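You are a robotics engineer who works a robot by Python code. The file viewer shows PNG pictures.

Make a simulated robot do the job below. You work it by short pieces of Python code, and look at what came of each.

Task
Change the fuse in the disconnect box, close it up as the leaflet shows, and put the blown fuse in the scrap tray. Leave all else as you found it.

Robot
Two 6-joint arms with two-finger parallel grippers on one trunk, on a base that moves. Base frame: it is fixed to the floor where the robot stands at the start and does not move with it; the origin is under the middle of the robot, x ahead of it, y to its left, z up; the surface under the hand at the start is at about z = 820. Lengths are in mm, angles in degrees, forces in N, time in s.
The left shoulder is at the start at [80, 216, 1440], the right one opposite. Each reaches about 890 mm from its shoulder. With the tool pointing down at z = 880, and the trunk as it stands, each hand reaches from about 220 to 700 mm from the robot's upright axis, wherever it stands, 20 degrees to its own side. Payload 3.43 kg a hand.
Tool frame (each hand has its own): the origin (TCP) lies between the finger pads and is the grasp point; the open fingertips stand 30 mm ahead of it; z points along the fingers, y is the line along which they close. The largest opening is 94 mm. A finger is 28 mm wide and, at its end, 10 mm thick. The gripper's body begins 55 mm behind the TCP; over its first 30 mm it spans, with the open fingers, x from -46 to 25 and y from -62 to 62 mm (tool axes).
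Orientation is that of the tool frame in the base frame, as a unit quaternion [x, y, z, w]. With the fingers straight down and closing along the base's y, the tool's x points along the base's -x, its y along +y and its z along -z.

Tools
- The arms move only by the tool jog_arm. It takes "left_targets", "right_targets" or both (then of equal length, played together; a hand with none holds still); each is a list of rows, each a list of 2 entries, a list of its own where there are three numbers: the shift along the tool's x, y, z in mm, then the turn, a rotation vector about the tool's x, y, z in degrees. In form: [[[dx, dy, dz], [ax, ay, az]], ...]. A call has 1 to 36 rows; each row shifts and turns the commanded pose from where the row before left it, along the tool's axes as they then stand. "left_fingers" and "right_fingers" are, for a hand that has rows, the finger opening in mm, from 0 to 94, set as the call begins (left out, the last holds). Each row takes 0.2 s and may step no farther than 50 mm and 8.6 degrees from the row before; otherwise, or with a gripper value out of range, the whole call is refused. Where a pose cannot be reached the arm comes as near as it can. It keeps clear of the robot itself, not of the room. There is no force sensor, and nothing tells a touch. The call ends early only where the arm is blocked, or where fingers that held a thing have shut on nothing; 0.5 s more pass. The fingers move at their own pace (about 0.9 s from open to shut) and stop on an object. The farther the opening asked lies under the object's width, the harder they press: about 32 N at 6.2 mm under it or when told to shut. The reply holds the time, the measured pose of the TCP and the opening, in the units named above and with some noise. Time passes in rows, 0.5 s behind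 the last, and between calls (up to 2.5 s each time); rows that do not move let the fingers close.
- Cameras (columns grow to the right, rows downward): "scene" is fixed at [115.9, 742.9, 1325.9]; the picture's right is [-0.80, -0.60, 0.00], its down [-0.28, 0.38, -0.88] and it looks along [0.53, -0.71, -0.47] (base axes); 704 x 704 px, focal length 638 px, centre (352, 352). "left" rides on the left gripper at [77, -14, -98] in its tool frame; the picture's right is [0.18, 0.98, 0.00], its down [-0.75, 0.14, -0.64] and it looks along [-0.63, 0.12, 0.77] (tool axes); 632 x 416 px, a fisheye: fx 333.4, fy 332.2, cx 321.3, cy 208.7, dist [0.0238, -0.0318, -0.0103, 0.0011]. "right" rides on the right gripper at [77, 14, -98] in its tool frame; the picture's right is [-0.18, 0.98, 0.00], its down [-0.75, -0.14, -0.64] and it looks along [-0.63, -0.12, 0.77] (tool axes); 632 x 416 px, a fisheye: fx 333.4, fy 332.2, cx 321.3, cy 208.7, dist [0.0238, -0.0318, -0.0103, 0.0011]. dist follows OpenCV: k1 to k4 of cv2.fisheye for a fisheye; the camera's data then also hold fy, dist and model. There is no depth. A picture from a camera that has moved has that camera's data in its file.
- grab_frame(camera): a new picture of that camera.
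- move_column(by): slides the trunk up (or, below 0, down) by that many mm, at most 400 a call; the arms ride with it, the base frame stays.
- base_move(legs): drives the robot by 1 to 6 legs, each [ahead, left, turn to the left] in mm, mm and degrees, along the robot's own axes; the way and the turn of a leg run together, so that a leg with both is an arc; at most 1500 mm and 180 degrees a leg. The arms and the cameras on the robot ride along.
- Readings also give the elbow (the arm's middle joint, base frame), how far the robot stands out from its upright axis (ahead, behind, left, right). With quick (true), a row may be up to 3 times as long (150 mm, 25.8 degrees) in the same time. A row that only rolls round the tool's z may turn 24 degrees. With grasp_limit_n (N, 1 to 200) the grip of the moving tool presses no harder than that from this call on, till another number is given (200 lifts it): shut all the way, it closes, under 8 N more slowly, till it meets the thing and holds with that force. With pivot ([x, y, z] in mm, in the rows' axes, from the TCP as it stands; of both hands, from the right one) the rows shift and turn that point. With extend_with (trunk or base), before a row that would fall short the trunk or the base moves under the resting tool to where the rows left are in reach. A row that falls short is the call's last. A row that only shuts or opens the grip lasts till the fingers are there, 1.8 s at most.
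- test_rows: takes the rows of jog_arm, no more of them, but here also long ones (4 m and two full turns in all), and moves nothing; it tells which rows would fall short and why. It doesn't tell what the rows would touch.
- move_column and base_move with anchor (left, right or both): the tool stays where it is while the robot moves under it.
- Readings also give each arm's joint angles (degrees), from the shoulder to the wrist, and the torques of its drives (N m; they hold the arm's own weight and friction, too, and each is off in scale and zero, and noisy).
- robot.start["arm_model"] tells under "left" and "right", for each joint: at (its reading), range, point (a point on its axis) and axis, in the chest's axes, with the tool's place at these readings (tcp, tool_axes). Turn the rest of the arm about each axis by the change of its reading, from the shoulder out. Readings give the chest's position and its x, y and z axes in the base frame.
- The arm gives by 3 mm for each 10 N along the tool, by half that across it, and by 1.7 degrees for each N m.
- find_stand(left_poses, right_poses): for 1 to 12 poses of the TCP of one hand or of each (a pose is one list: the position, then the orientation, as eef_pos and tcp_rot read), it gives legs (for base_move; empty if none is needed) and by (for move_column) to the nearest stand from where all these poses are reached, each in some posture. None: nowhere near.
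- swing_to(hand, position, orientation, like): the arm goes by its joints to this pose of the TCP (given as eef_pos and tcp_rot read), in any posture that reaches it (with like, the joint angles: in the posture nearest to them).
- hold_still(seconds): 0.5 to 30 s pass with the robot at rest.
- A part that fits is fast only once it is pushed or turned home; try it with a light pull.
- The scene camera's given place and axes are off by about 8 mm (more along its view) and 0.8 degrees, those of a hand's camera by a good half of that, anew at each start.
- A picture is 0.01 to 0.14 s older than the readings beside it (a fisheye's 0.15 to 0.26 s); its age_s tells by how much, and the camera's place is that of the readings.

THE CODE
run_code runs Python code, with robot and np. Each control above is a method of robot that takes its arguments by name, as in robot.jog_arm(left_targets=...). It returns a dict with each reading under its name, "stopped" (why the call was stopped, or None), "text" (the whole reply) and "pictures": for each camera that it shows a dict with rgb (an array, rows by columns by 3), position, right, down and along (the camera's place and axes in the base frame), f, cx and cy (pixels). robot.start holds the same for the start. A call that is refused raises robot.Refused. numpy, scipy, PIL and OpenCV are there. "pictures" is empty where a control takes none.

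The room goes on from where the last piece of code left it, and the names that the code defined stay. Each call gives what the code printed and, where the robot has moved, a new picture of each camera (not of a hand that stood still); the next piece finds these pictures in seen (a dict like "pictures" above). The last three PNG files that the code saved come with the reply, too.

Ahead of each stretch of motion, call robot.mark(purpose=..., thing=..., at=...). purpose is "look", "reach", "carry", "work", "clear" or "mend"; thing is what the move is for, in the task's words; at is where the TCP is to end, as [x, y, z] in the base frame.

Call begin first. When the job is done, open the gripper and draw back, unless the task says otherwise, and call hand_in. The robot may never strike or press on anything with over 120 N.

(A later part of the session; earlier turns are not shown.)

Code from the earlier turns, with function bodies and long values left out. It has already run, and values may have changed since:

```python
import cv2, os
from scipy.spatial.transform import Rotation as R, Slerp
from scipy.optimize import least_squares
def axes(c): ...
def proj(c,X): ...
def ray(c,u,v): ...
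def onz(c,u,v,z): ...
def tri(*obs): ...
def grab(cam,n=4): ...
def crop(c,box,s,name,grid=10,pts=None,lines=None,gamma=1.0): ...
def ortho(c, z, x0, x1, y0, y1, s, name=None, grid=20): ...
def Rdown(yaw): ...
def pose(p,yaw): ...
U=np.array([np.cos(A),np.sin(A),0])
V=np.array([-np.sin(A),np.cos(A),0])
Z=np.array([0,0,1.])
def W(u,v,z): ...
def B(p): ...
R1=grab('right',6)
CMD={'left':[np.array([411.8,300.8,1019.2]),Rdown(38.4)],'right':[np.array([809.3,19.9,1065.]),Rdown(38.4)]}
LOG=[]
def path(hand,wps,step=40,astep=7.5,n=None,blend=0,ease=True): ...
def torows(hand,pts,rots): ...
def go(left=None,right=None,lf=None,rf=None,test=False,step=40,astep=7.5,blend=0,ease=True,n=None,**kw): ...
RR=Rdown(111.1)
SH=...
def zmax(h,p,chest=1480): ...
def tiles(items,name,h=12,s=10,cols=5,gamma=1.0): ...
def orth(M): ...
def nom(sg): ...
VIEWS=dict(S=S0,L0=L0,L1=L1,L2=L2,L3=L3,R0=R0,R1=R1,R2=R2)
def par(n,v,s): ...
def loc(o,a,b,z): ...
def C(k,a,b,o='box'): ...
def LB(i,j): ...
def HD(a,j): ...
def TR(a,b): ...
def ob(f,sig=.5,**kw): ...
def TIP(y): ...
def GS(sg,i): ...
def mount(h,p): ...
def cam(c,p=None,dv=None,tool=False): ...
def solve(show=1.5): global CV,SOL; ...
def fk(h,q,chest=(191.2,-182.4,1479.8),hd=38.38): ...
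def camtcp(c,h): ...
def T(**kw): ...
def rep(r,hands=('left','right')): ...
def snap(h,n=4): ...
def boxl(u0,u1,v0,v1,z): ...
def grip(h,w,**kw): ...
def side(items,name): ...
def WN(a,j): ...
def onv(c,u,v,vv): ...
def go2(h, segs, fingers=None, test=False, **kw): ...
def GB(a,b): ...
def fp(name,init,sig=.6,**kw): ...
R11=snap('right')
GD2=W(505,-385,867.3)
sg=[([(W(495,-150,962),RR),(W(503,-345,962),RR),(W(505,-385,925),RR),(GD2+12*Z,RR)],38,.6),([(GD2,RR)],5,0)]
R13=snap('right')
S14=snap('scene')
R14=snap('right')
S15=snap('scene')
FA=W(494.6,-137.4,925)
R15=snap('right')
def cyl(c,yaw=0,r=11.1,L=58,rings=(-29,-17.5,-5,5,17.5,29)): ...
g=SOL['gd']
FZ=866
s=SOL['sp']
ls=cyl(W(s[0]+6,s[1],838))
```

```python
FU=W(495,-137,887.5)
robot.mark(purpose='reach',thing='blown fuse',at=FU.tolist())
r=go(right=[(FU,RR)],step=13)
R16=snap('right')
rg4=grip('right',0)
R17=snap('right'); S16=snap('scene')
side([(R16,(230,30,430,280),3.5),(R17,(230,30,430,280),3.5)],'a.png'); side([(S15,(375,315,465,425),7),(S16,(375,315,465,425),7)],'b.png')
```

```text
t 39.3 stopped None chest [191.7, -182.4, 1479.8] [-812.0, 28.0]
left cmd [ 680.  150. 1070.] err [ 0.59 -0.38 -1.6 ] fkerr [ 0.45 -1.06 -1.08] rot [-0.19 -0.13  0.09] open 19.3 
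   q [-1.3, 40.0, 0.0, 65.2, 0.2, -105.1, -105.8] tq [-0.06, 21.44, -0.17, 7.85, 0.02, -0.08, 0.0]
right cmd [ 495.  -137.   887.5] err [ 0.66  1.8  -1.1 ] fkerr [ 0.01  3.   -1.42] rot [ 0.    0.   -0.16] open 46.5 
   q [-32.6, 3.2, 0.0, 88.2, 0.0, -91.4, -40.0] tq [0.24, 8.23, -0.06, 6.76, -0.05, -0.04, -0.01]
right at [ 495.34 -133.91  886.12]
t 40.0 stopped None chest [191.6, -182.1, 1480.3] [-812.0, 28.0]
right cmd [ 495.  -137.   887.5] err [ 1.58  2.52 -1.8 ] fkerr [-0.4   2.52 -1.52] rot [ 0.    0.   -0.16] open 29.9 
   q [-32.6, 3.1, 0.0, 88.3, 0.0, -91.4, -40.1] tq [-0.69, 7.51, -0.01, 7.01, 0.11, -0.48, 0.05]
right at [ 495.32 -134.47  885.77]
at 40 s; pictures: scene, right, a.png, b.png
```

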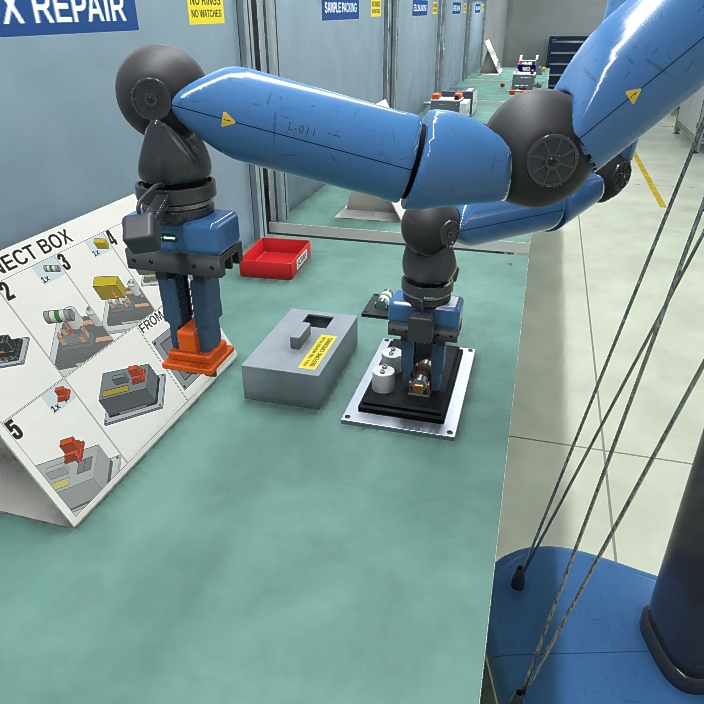

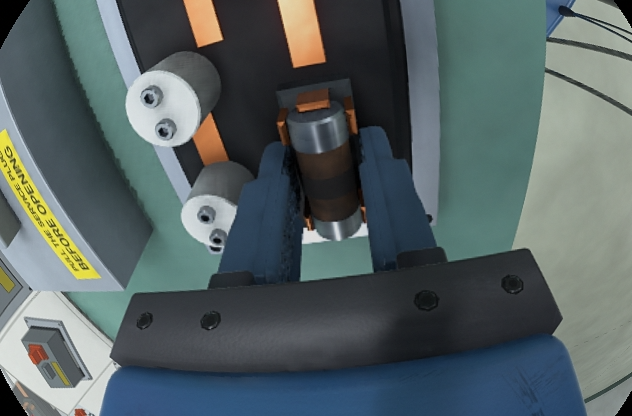

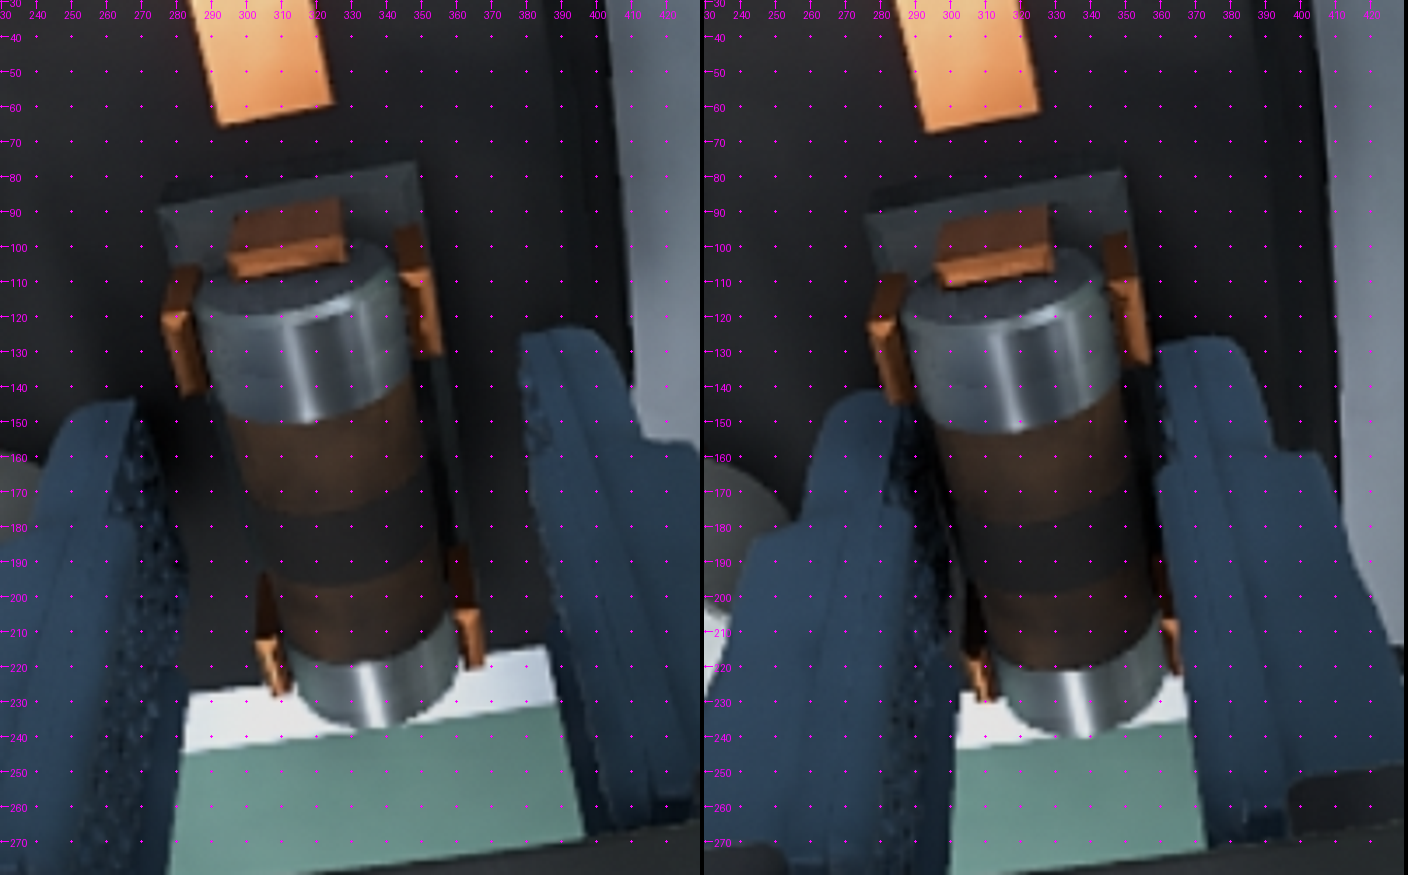

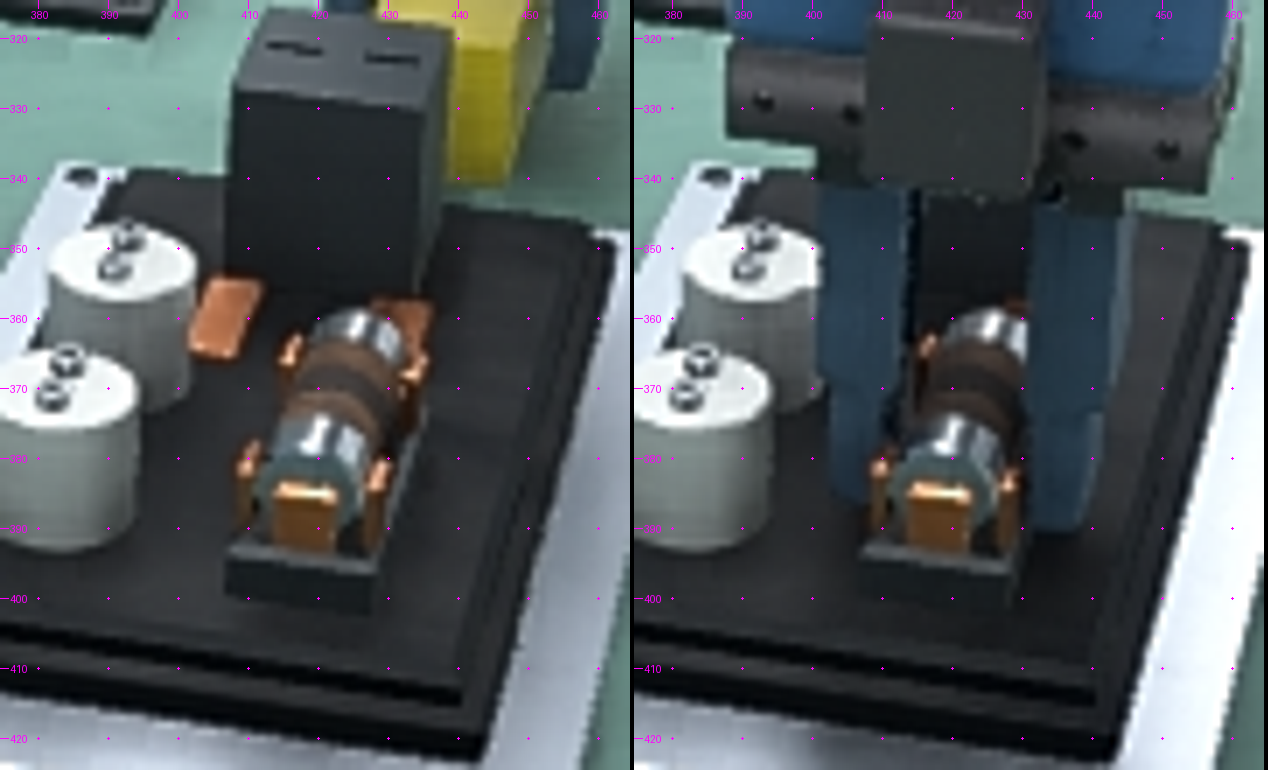

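```python
def patch(c,X,half,res=.25):
    t=np.arange(-half,half+1e-6,res); a,b=np.meshgrid(t,t,indexing='ij')
    p=proj(c,X+a.reshape(-1,1)*U+b.reshape(-1,1)*V).astype(np.float32)
    return cv2.remap(c['rgb'],p[:,0].reshape(a.shape),p[:,1].reshape(a.shape),cv2.INTER_CUBIC).astype(np.float32)
def match(ref,c,X,half=4,srch=5,Xc=None):
    Xc=X if Xc is None else Xc
    m=cv2.matchTemplate(patch(c,Xc,half+srch),patch(ref,X,half),cv2.TM_CCOEFF_NORMED); i,j=np.unravel_index(m[1:-1,1:-1].argmax(),m[1:-1,1:-1].shape); i+=1;j+=1
    sub=lambda a,b,c_:np.clip((a-c_)/(2*(a-2*b+c_)-1e-9),-1,1)
    du=(i+sub(m[i-1,j],m[i,j],m[i+1,j]))*.25-srch; dv=(j+sub(m[i,j-1],m[i,j],m[i,j+1]))*.25-srch
    return proj(c,Xc+du*U+dv*V)[0],m[i,j]
def locate(c,ref,Xs,half=4,thr=.85,quiet=False,shift=np.zeros(3),ps=2.):
    c=cam(c); ms=[(X+shift,*match(ref,c,X,half,Xc=X+shift)) for X in Xs]; ok=[m for m in ms if m[2]>thr]
    f=lambda d:np.concatenate([(proj(cam(c,dv=d),X)[0]-uv)/.4 for X,uv,s in ok]+[d/np.array([ps,ps,ps/2,.12,.12,.12])])
    o=least_squares(f,np.zeros(6),loss='soft_l1'); p=c['cmd'][0]+o.x[:3]
    if not quiet: print('TCP by picture',B(p),'d',B(o.x[:3]),B(o.x[3:]),'n',len(ok),'/',len(ms),'res',np.abs(o.fun[:-6]).max().round(1)*.4 if ok else None)
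    q=cam(c,dv=o.x); q['tcp']=p; return q
LM=[W(*SOL[k]) for k in ('t1','t2','t3','c1','c2','c3','c4')]; REF=CV['R15']
Q={k:locate(globals()[k],REF,LM) for k in ('R9','R10','R11','R12','R15','R16','R17')}
SC=CV['S']
print(onv(SC,407,392.8,-101.3),onv(SC,428.2,396.3,-101.3), onv(Q['R17'],275.5,90.7,-171.7),onv(Q['R17'],349,77.7,-171.7))
```

```text
TCP by picture [ 497.83 -139.52  931.6 ] d [1.41 0.48 0.81] [ 0.03  0.01 -0.09] n 6 / 7 res 0.5599999999999999
TCP by picture [ 494.24 -136.94  894.61] d [0.45 0.26 1.56] [ 0.03  0.02 -0.15] n 6 / 7 res 0.4
TCP by picture [ 494.78 -137.16  892.1 ] d [ 0.13  0.21 -0.81] [ 0.04  0.04 -0.15] n 7 / 7 res 0.6400000000000001
TCP by picture [ 494.72 -137.08  941.68] d [ 0.1  -0.2  -1.12] [ 0.04  0.01 -0.05] n 7 / 7 res 0.24
TCP by picture [ 492.86 -136.22  922.33] d [-0.9  -0.53 -1.34] [ 0.02  0.02 -0.04] n 7 / 7 res 0.12
TCP by picture [ 495.28 -133.91  885.19] d [-0.06  0.   -0.93] [ 0.03  0.02 -0.04] n 7 / 7 res 0.16000000000000003
TCP by picture [ 495.5  -134.67  884.52] d [ 0.19 -0.2  -1.25] [ 0.05  0.03 -0.07] n 7 / 7 res 0.2
[ 510.68 -101.3   854.32] [ 480.67 -101.3   853.36] [ 510.1  -171.7   853.74] [ 480.84 -171.7   854.23]
at 40 s; pictures: none, as the robot has not moved
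```

```python
FU=W(495.2,-138.2,891)
robot.mark(purpose='mend',thing='blown fuse',at=FU.tolist())
r=grip('right',36)
r=go(right=[(FU,RR)],n=1)
R18=snap('right'); q=locate(R18,REF,LM)
e=B(q['tcp'])-[495.7,-136.5,888.5]; print(e)
if abs(e[1])<2.5 and -1.6<e[2]<2.5:
    rg4=grip('right',0)
R19=snap('right'); S16=snap('scene'); q19=locate(R19,REF,LM)
side([(R18,(230,30,430,280),3.5),(R19,(230,30,430,280),3.5)],'a.png'); side([(S16,(375,315,465,425),7)],'b.png')
```

```text
t 40.8 stopped None chest [191.2, -181.6, 1480.4] [-812.0, 28.0]
right cmd [ 495.  -137.   887.5] err [ 0.88  2.36 -0.3 ] fkerr [ 0.07  2.06 -2.08] rot [ 0.    0.   -0.16] open 35.9 
   q [-32.5, 3.1, 0.0, 88.2, 0.0, -91.3, -40.1] tq [1.06, 9.0, -0.33, 6.95, 0.0, -0.07, -0.03]
t 41.3 stopped None chest [191.4, -181.4, 1480.4] [-812.0, 28.0]
left cmd [ 680.  150. 1070.] err [ 0.67 -0.73 -1.9 ] fkerr [ 0.45 -1.06 -1.08] rot [-0.19 -0.13  0.09] open 19.3 
   q [-1.3, 40.0, 0.0, 65.2, 0.2, -105.1, -105.8] tq [-0.13, 21.21, 0.08, 7.74, -0.02, -0.02, 0.02]
right cmd [ 495.2 -138.2  891. ] err [ 1.62  0.73 -1.5 ] fkerr [ 0.53  1.02 -1.88] rot [ 0.    0.   -0.16] open 35.9 
   q [-32.2, 2.9, 0.0, 89.1, 0.0, -92.1, -40.4] tq [1.06, 8.67, -0.34, 6.89, 0.0, -0.06, -0.02]
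right at [ 496.2  -137.03  889.37]
TCP by picture [ 495.79 -135.43  886.18] d [-0.41  1.61 -3.19] [ 0.04  0.03 -0.04] n 7 / 7 res 0.16000000000000003
[ 0.09  1.07 -2.32]
right at [ 496.2  -137.03  889.37]
TCP by picture [ 495.79 -135.43  886.18] d [-0.41  1.61 -3.19] [ 0.04  0.03 -0.04] n 7 / 7 res 0.16000000000000003
at 41 s; pictures: scene, right, a.png, b.png
```

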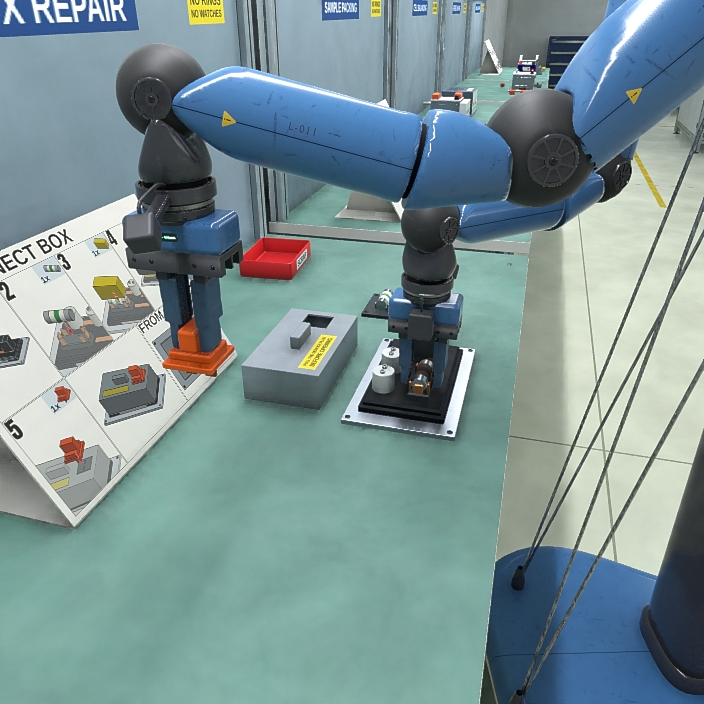

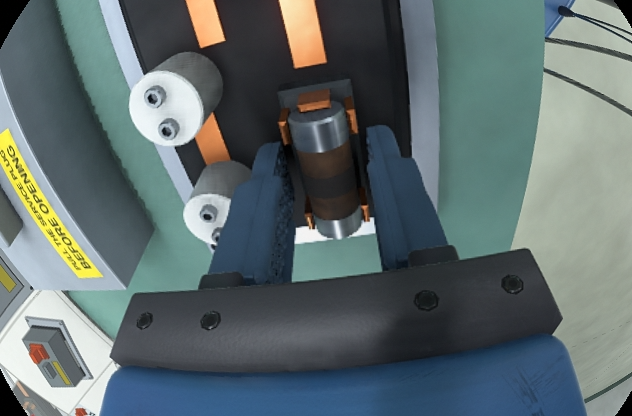

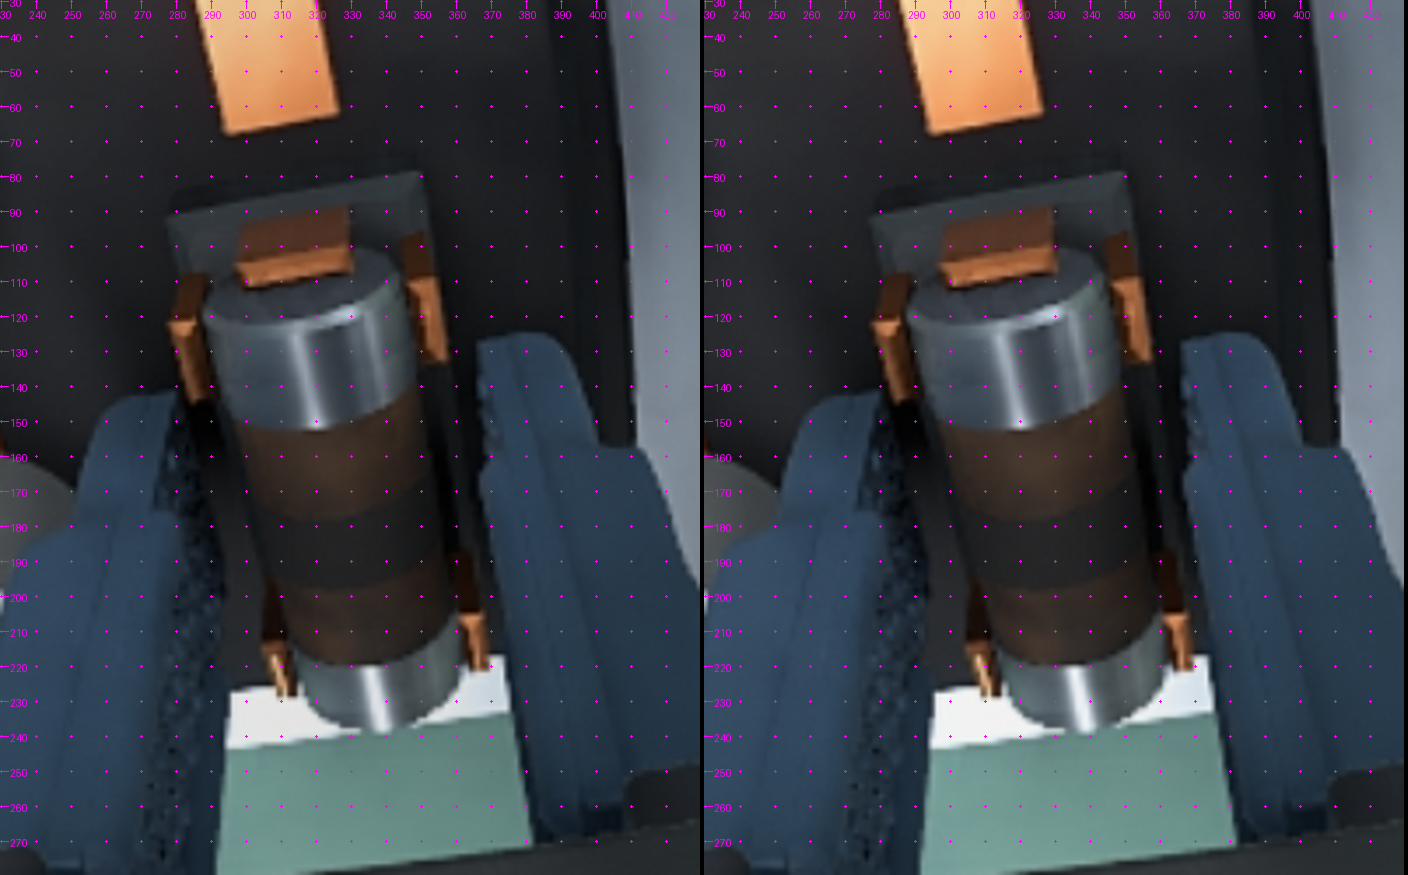

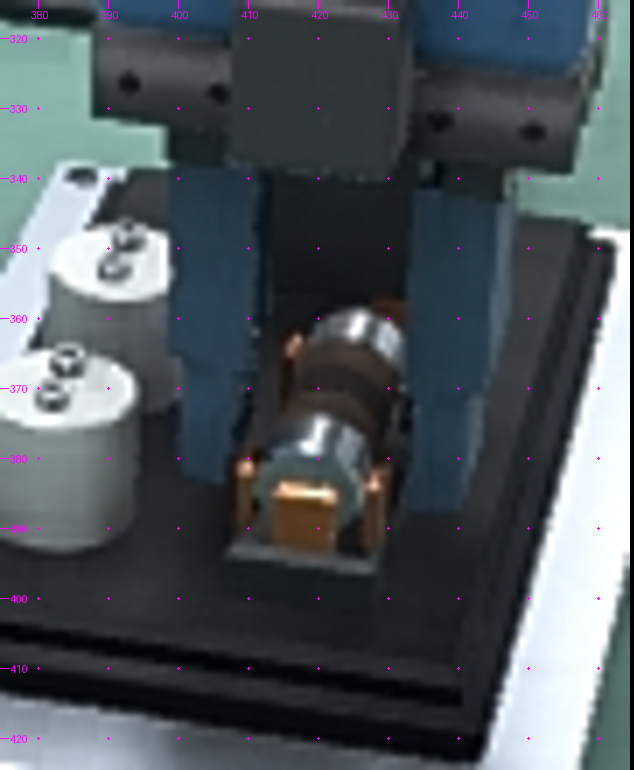

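```python
def settle(t=.5):
    r=robot.hold_still(seconds=t); LOG.append((r,{k:list(CMD[k]) for k in CMD})); return r
settle(); R18=snap('right'); q=locate(R18,REF,LM)
e=B(q['tcp'])-[495.7,-136.5,888.5]; print(e)
if abs(e[1])<2.5 and -1.6<e[2]<2.5:
    robot.mark(purpose='reach',thing='blown fuse',at=FU.tolist())
    rg4=grip('right',0)
R19=snap('right'); S16=snap('scene'); q19=locate(R19,REF,LM)
side([(R18,(230,30,430,280),3.5),(R19,(230,30,430,280),3.5)],'a.png'); side([(S16,(375,315,465,425),7)],'b.png')
```

```text
right at [ 496.6  -136.54  889.27]
TCP by picture [ 496.09 -136.55  887.96] d [-0.51 -0.01 -1.32] [ 0.04  0.03 -0.07] n 7 / 7 res 0.24
[ 0.39 -0.05 -0.54]
t 42.6 stopped None chest [191.6, -181.2, 1480.4] [-812.0, 28.0]
right cmd [ 495.2 -138.2  891. ] err [ 0.1   2.07 -1.5 ] fkerr [ 0.27  1.71 -1.88] rot [-0.09 -0.06 -0.16] open 20.7 
   q [-32.3, 2.9, 0.0, 89.1, 0.0, -92.0, -40.3] tq [0.79, 9.19, -0.63, 6.78, -0.07, -0.04, -0.03]
right at [ 495.52 -136.31  889.06]
TCP by picture [ 495.49 -136.56  887.6 ] d [-0.03 -0.25 -1.46] [ 0.04  0.03 -0.05] n 7 / 7 res 0.2
at 43 s; pictures: scene, right, a.png, b.png
```

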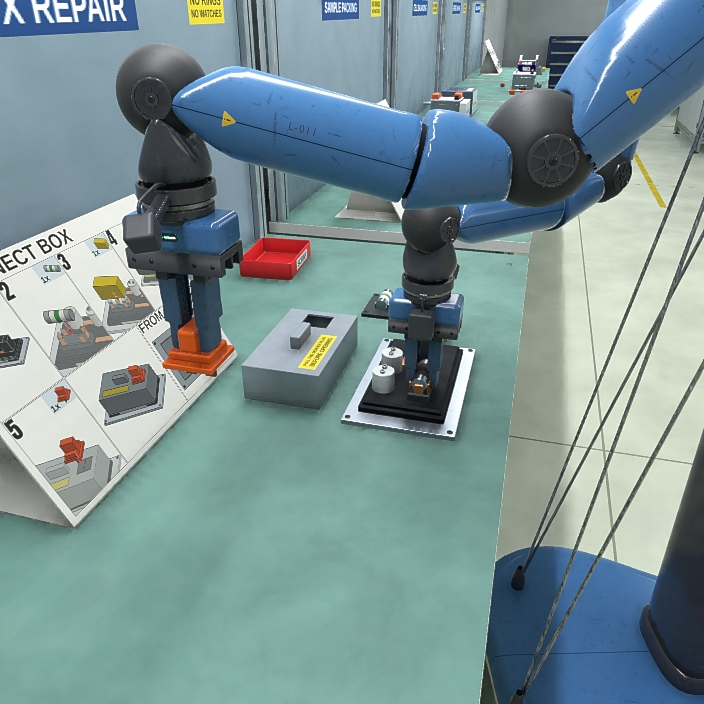

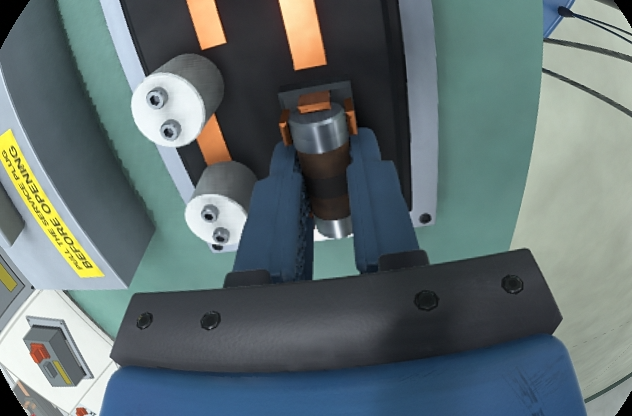

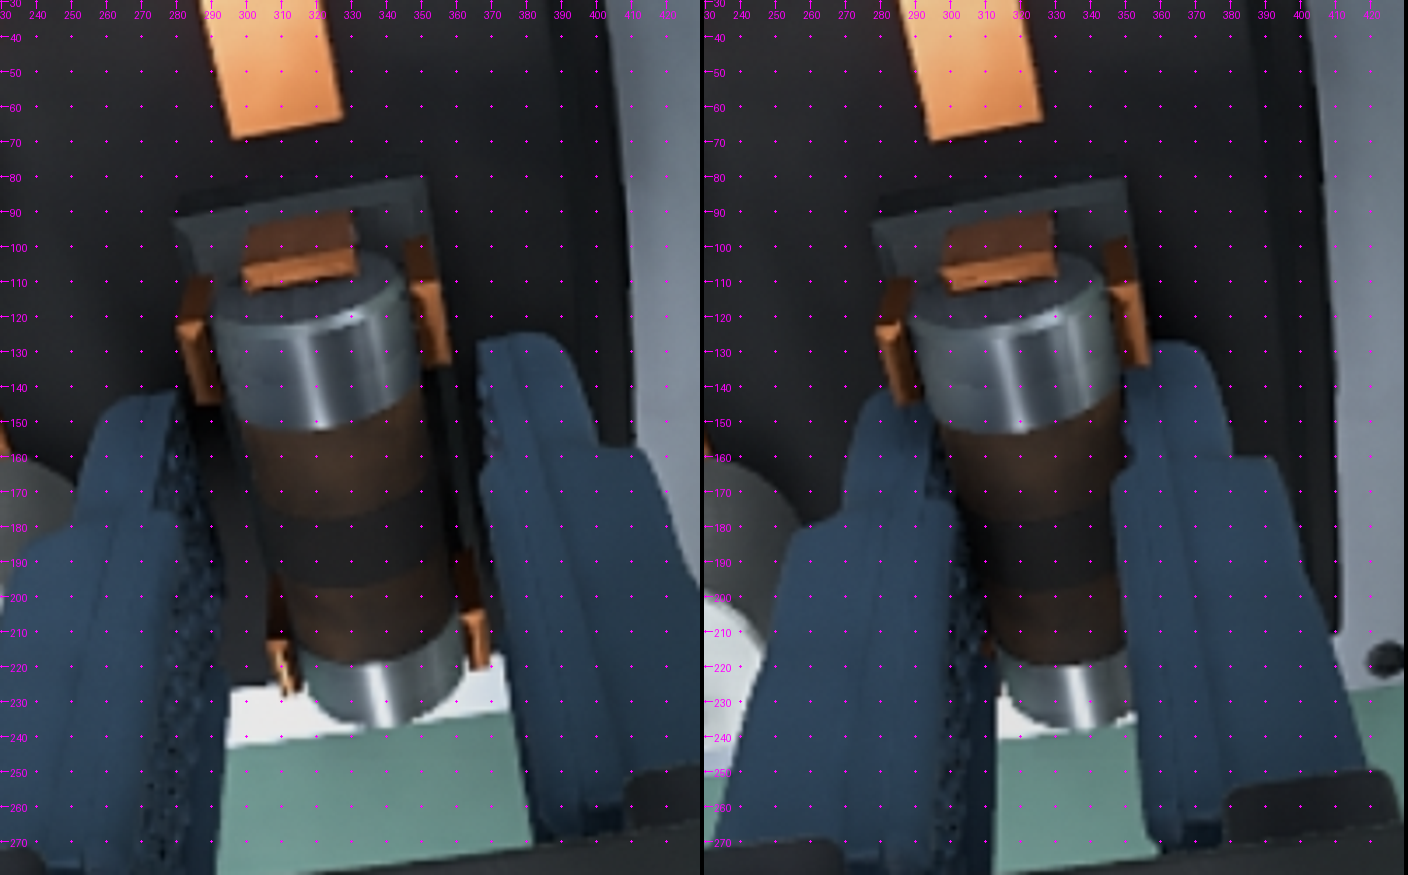

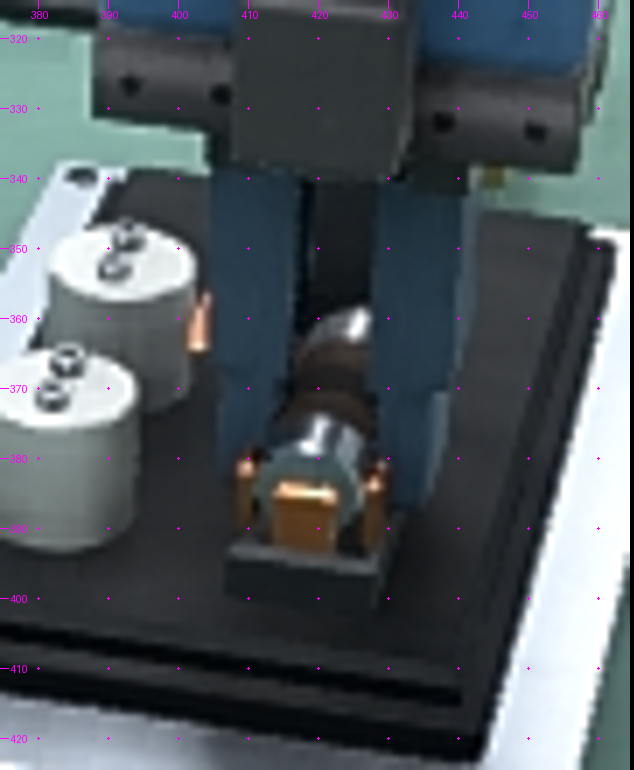

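```python
CMD['right'][0]=CMD['right'][0]+W(.3,1.7,-1.9); FU=CMD['right'][0].copy()
robot.mark(purpose='work',thing='blown fuse',at=(FU+42*Z).tolist())
r=go(right=[(FU+42*Z,RR)],step=8)
R20=snap('right'); S17=snap('scene'); q20=locate(R20,REF,LM)
side([(R19,(230,30,430,280),3.5),(R20,(230,30,430,280),3.5)],'a.png'); side([(S17,(375,300,465,425),7)],'b.png')
crop(R1,(5,105,140,225),7,'c.png')
```

```text
t 44.4 stopped None chest [191.6, -181.2, 1480.4] [-812.0, 28.0]
left cmd [ 680.  150. 1070.] err [ 0.84 -0.58 -2.1 ] fkerr [ 0.45 -1.06 -1.08] rot [-0.19 -0.13  0.09] open 19.3 
   q [-1.3, 40.0, 0.0, 65.2, 0.2, -105.1, -105.8] tq [-0.24, 21.4, -0.14, 8.07, -0.04, -0.02, 0.0]
right cmd [ 495.5 -136.5  931.1] err [1.62 0.09 0.3 ] fkerr [-0.39  0.62  0.95] rot [-0.09 -0.06 -0.16] open 20.7 
   q [-32.4, 2.9, 0.0, 96.8, 0.0, -99.8, -40.2] tq [0.43, 8.45, -0.37, 7.08, 0.01, -0.16, 0.04]
right at [ 495.64 -135.77  931.59]
TCP by picture [ 495.19 -135.78  930.65] d [-0.44 -0.01 -0.94] [ 0.03  0.01 -0.03] n 7 / 7 res 0.16000000000000003
at 44 s; pictures: scene, right, a.png, b.png, c.png
```

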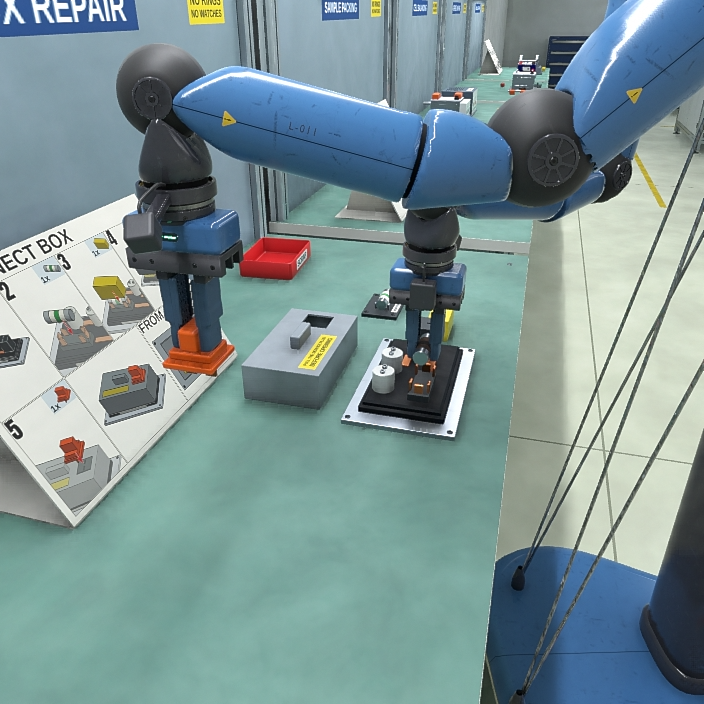

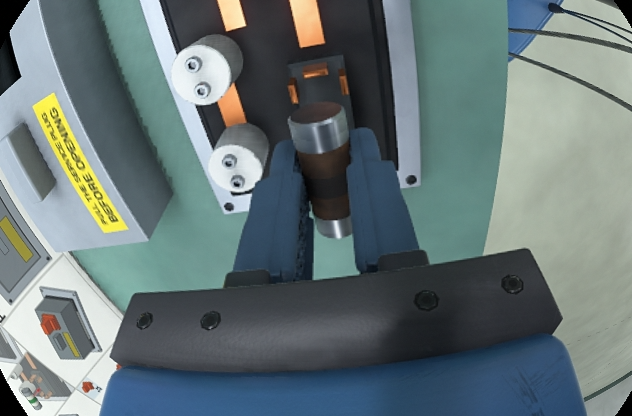

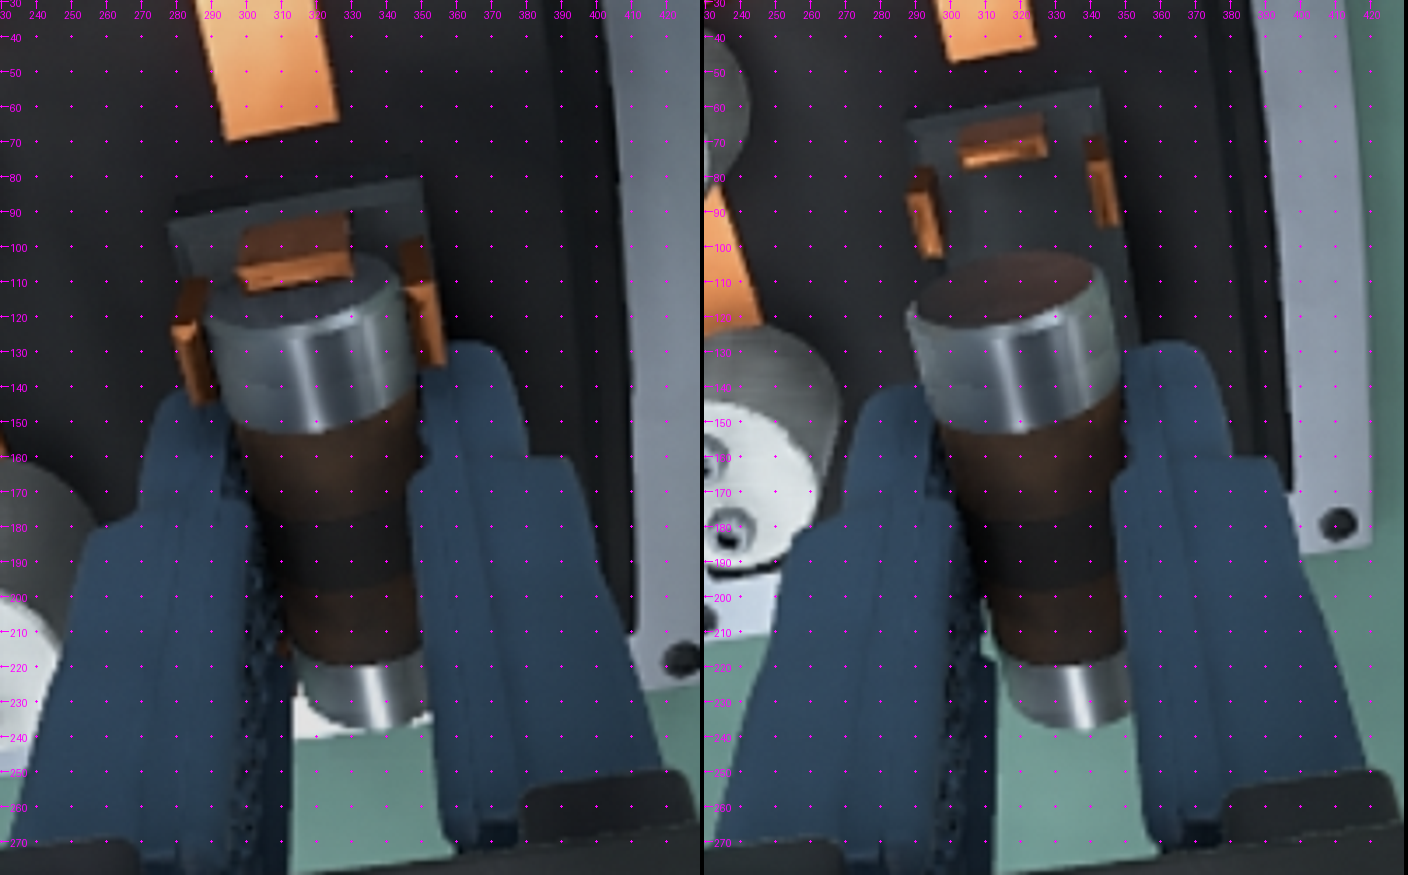

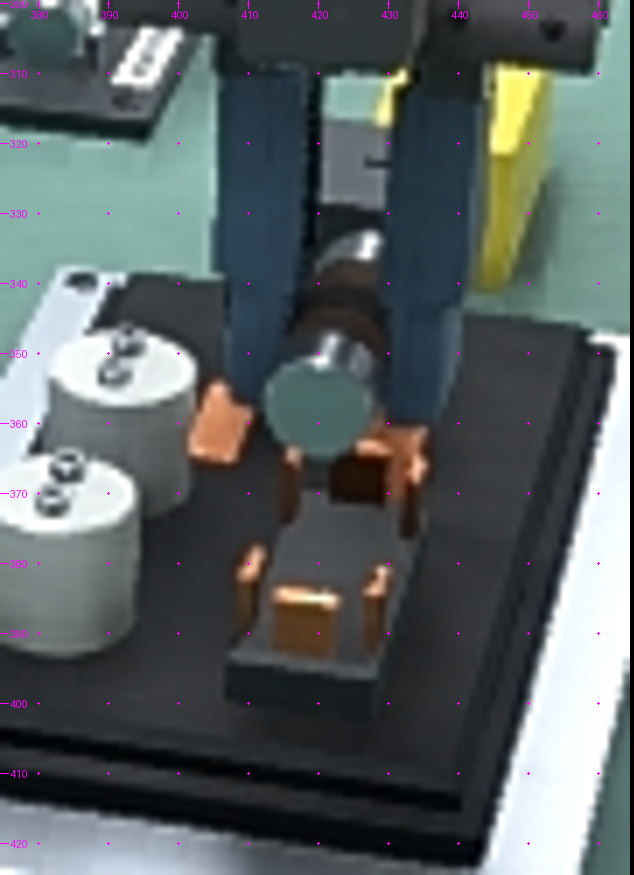

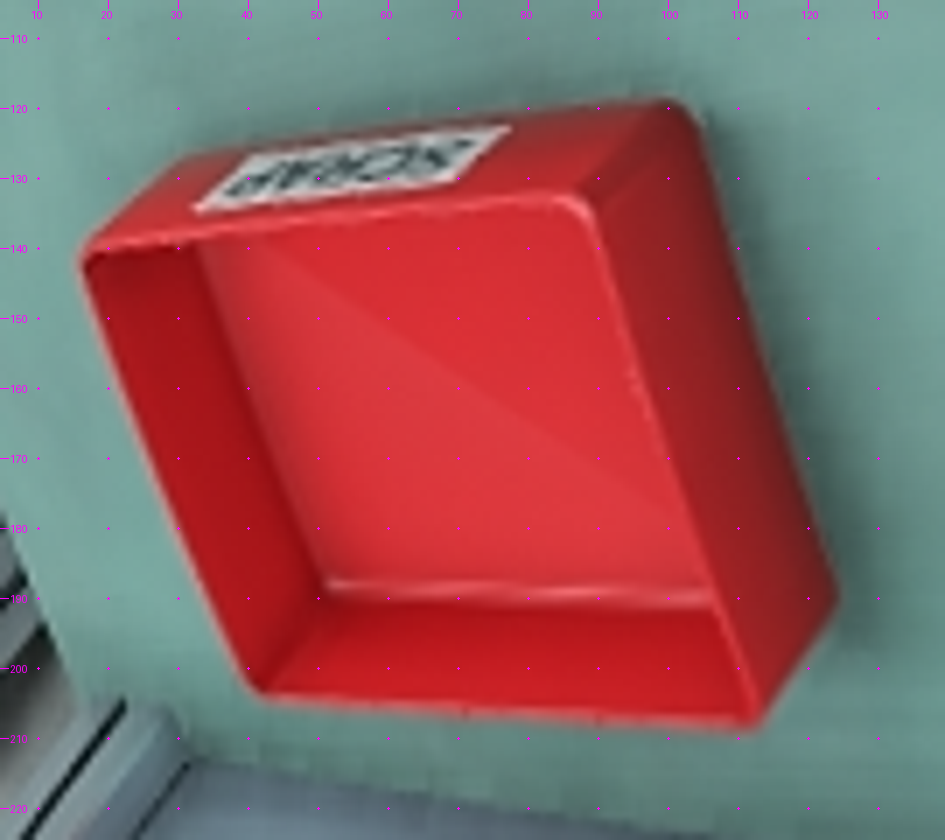

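```python
ob(TR(-1,1),1.5,R1=(88.5,131.5));ob(TR(1,1),1.5,R1=(114,209));ob(TR(-1,-1),1.5,R1=(14.7,140));ob(TR(1,-1),1.5,R1=(40,204))
import io,contextlib
with contextlib.redirect_stdout(io.StringIO()): solve()
print(SOL['tr'],SOL['gd'],SOL['right'])
LM=[W(*SOL[k]) for k in ('t1','t2','t3','c1','c2','c3','c4')]; REF=CV['R15']; SC=CV['S']
def Rt(a): return R.from_rotvec(-a*V,degrees=True)*RR
print(B(Rt(30).apply([0,0,1])))
for a in (20,25,30,35):
    ro=Rt(a); F=W(905,-590,838); wr_=F-ro.apply([0,0,226.6]); rr=np.linalg.norm((wr_-SH['right'])[:2])
    print(a,rr,wr_[2],'chest max',wr_[2]+np.sqrt(676**2-rr**2),[B(F+ro.apply(np.array(p)-[0,0,21.6])) for p in ([0,-25,30],[0,-32,5],[0,-33,-20],[0,-62,-55])])
```

```text
[ 913.9  -617.18    3.6    58.9    79.04  858.12] [ 495.69 -136.54   -0.22] [ 0.23 -2.49  2.29  0.12  0.22  0.03]
[ 0.5  -0.   -0.87]
20 599.1850796746359 1050.9343478700869 chest max 1363.9091716104322 [array([ 931.37, -590.  ,  838.66]), array([ 929.39, -590.  ,  864.54]), array([ 921.78, -590.  ,  888.38]), array([ 937.06, -590.  ,  931.19])]
25 581.6814470621841 1043.369344542505 chest max 1387.7857990618027 [array([ 931.21, -590.  ,  840.95]), array([ 926.99, -590.  ,  866.57]), array([ 917.33, -590.  ,  889.65]), array([ 928.82, -590.  ,  933.63])]
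30 564.9215934410959 1034.2413564975539 chest max 1405.5089059332313 [array([ 930.85, -590.  ,  843.23]), array([ 924.41, -590.  ,  868.38]), array([ 912.78, -590.  ,  890.53]), array([ 920.39, -590.  ,  935.34])]
35 549.0308076952035 1023.6198532358856 chest max 1418.00693745842 [array([ 930.3 , -590.  ,  845.46]), array([ 921.69, -590.  ,  869.95]), array([ 908.17, -590.  ,  891.  ]), array([ 911.85, -590.  ,  936.31])]
at 44 s; pictures: none, as the robot has not moved
```

```python
RT=Rt(20); F=W(914,-582,839); TT=F-RT.apply([0,0,21.6]); DZ=132
sg=[([(W(520,-160,965),RR),(TT+DZ*Z,RT)],44,.6)]
if go2('right',sg,test=True):
    robot.mark(purpose='carry',thing='blown fuse',at=TT.tolist())
    r=go2('right',sg)
    R21=snap('right'); S18=snap('scene')
    tl=[TR(*k)(SOL) for k in ((1,1),(1,-1),(-1,-1),(-1,1))]; tl=[(tl[i],tl[(i+1)%4]) for i in range(4)]
    crop(R21,(150,0,560,280),3,'a.png',lines=tl+cyl(F,rings=(-29,29)))
```

```text
16 every row is in reach
t 48.8 stopped None chest [192.2, -181.9, 1479.6] [-812.0, 28.0]
right cmd [ 906.61 -582.    991.3 ] err [-1.17 -0.4  -0.5 ] fkerr [-1.35  0.23 -0.83] rot [-0.02 -0.13 -0.  ] open 20.7 
   q [32.7, 48.4, 0.0, 33.0, 5.9, -62.2, -107.5] tq [0.69, 21.09, -0.24, 7.32, 0.0, 0.34, -0.05]
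right at [ 905.32 -581.83  990.47]
at 49 s; pictures: scene, right, a.png
```

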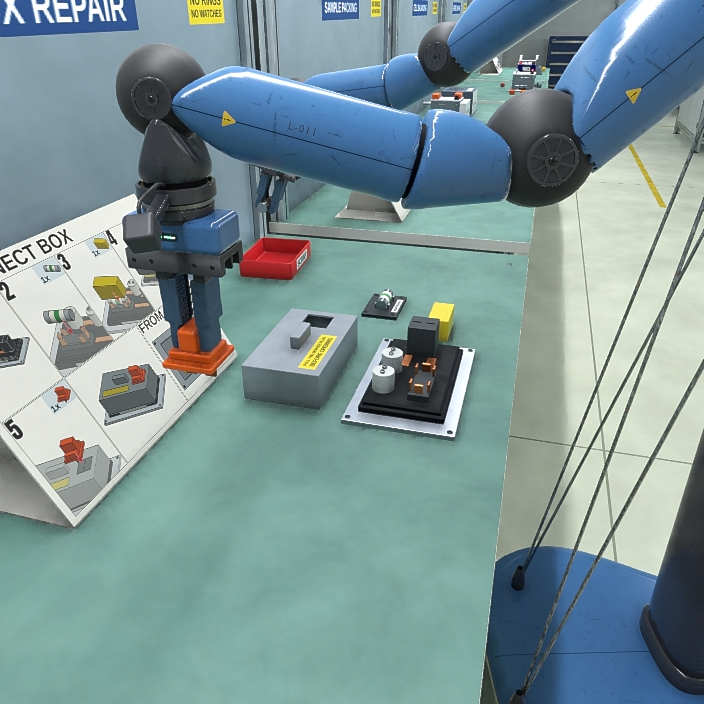

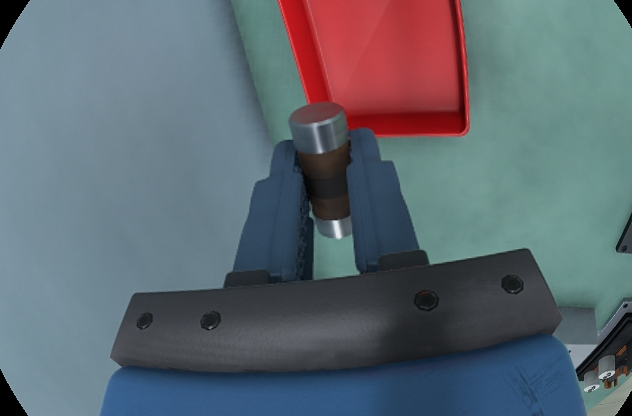

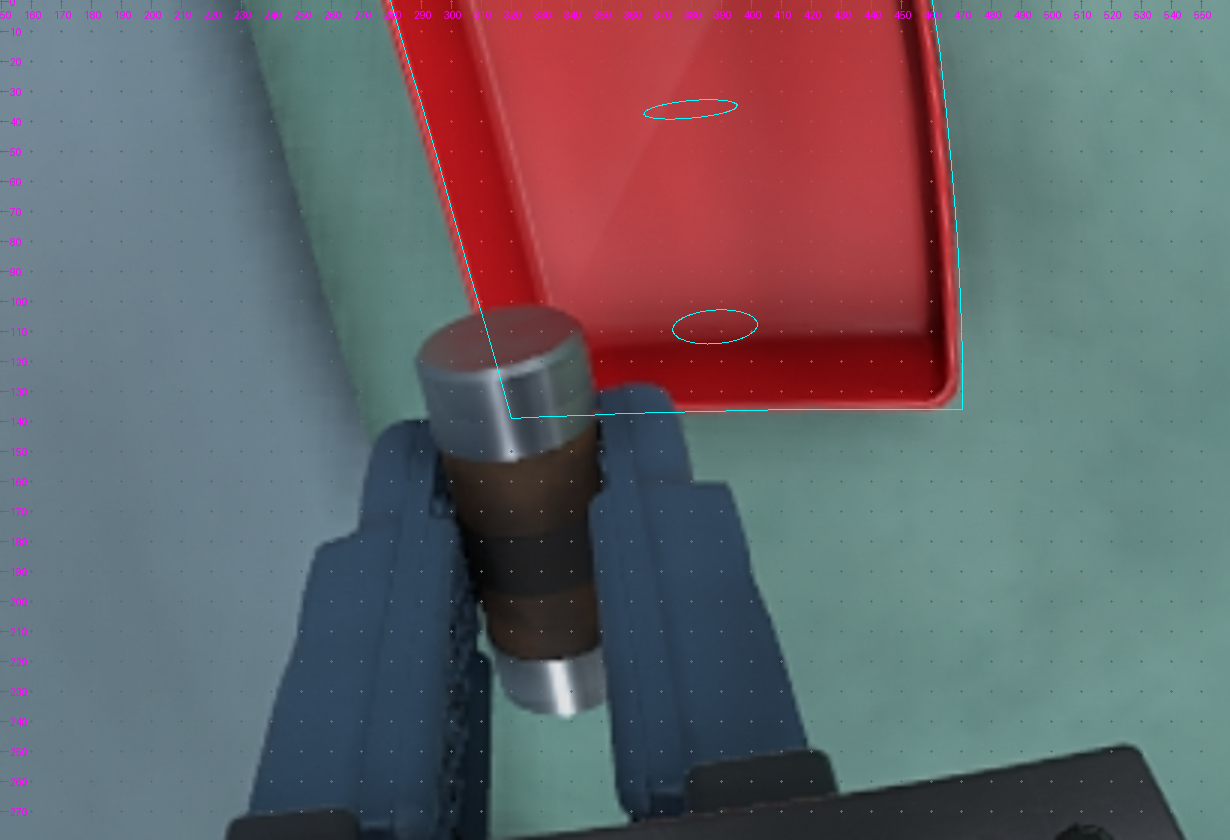

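```python
def column(by):
    r=robot.move_column(by=by)
    for h in CMD: CMD[h]=[CMD[h][0]+by*Z,CMD[h][1]]
    LOG.append((r,{k:list(CMD[k]) for k in CMD})); rep(r); return r
robot.mark(purpose='carry',thing='blown fuse',at=(CMD['right'][0]-129*Z).tolist())
r=column(-129)
R22=snap('right'); S19=snap('scene')
if not r['stopped']:
    robot.mark(purpose='clear',thing='blown fuse',at=CMD['right'][0].tolist())
    r=grip('right',36)
side([(R22,(150,0,560,280),2.2),(S19,(210,190,340,300),5)],'a.png')
```

```text
t 51.0 stopped None chest [192.4, -181.7, 1351.5] [-683.0, 157.0]
left cmd [680. 150. 941.] err [ 1.93 -0.25 -2.1 ] fkerr [ 0.96 -0.91 -1.18] rot [-0.12 -0.22  0.09] open 19.3 
   q [-1.3, 40.1, 0.0, 65.0, 0.2, -105.0, -105.8] tq [0.19, 20.76, -0.04, 7.65, 0.03, 0.07, 0.0]
right cmd [ 906.61 -582.    862.3 ] err [ 0.15 -0.59 -1.8 ] fkerr [-1.35  0.23 -0.83] rot [-0.02 -0.13 -0.  ] open 20.7 
   q [32.7, 48.4, 0.0, 33.0, 5.9, -62.2, -107.5] tq [0.88, 22.0, -0.52, 6.49, 0.14, 0.44, -0.04]
right at [ 905.95 -581.69  861.35]
t 51.5 stopped None chest [192.3, -181.6, 1351.5] [-683.0, 157.0]
right cmd [ 906.61 -582.    862.3 ] err [-0.37 -0.82 -1.7 ] fkerr [-2.06 -0.76 -0.78] rot [-0.02 -0.13 -0.  ] open 35.7 
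   q [32.8, 48.2, 0.0, 33.4, 5.9, -62.4, -107.5] tq [0.72, 20.39, -0.04, 6.7, 0.01, 0.25, -0.01]
at 52 s; pictures: scene, right, left, a.png
```

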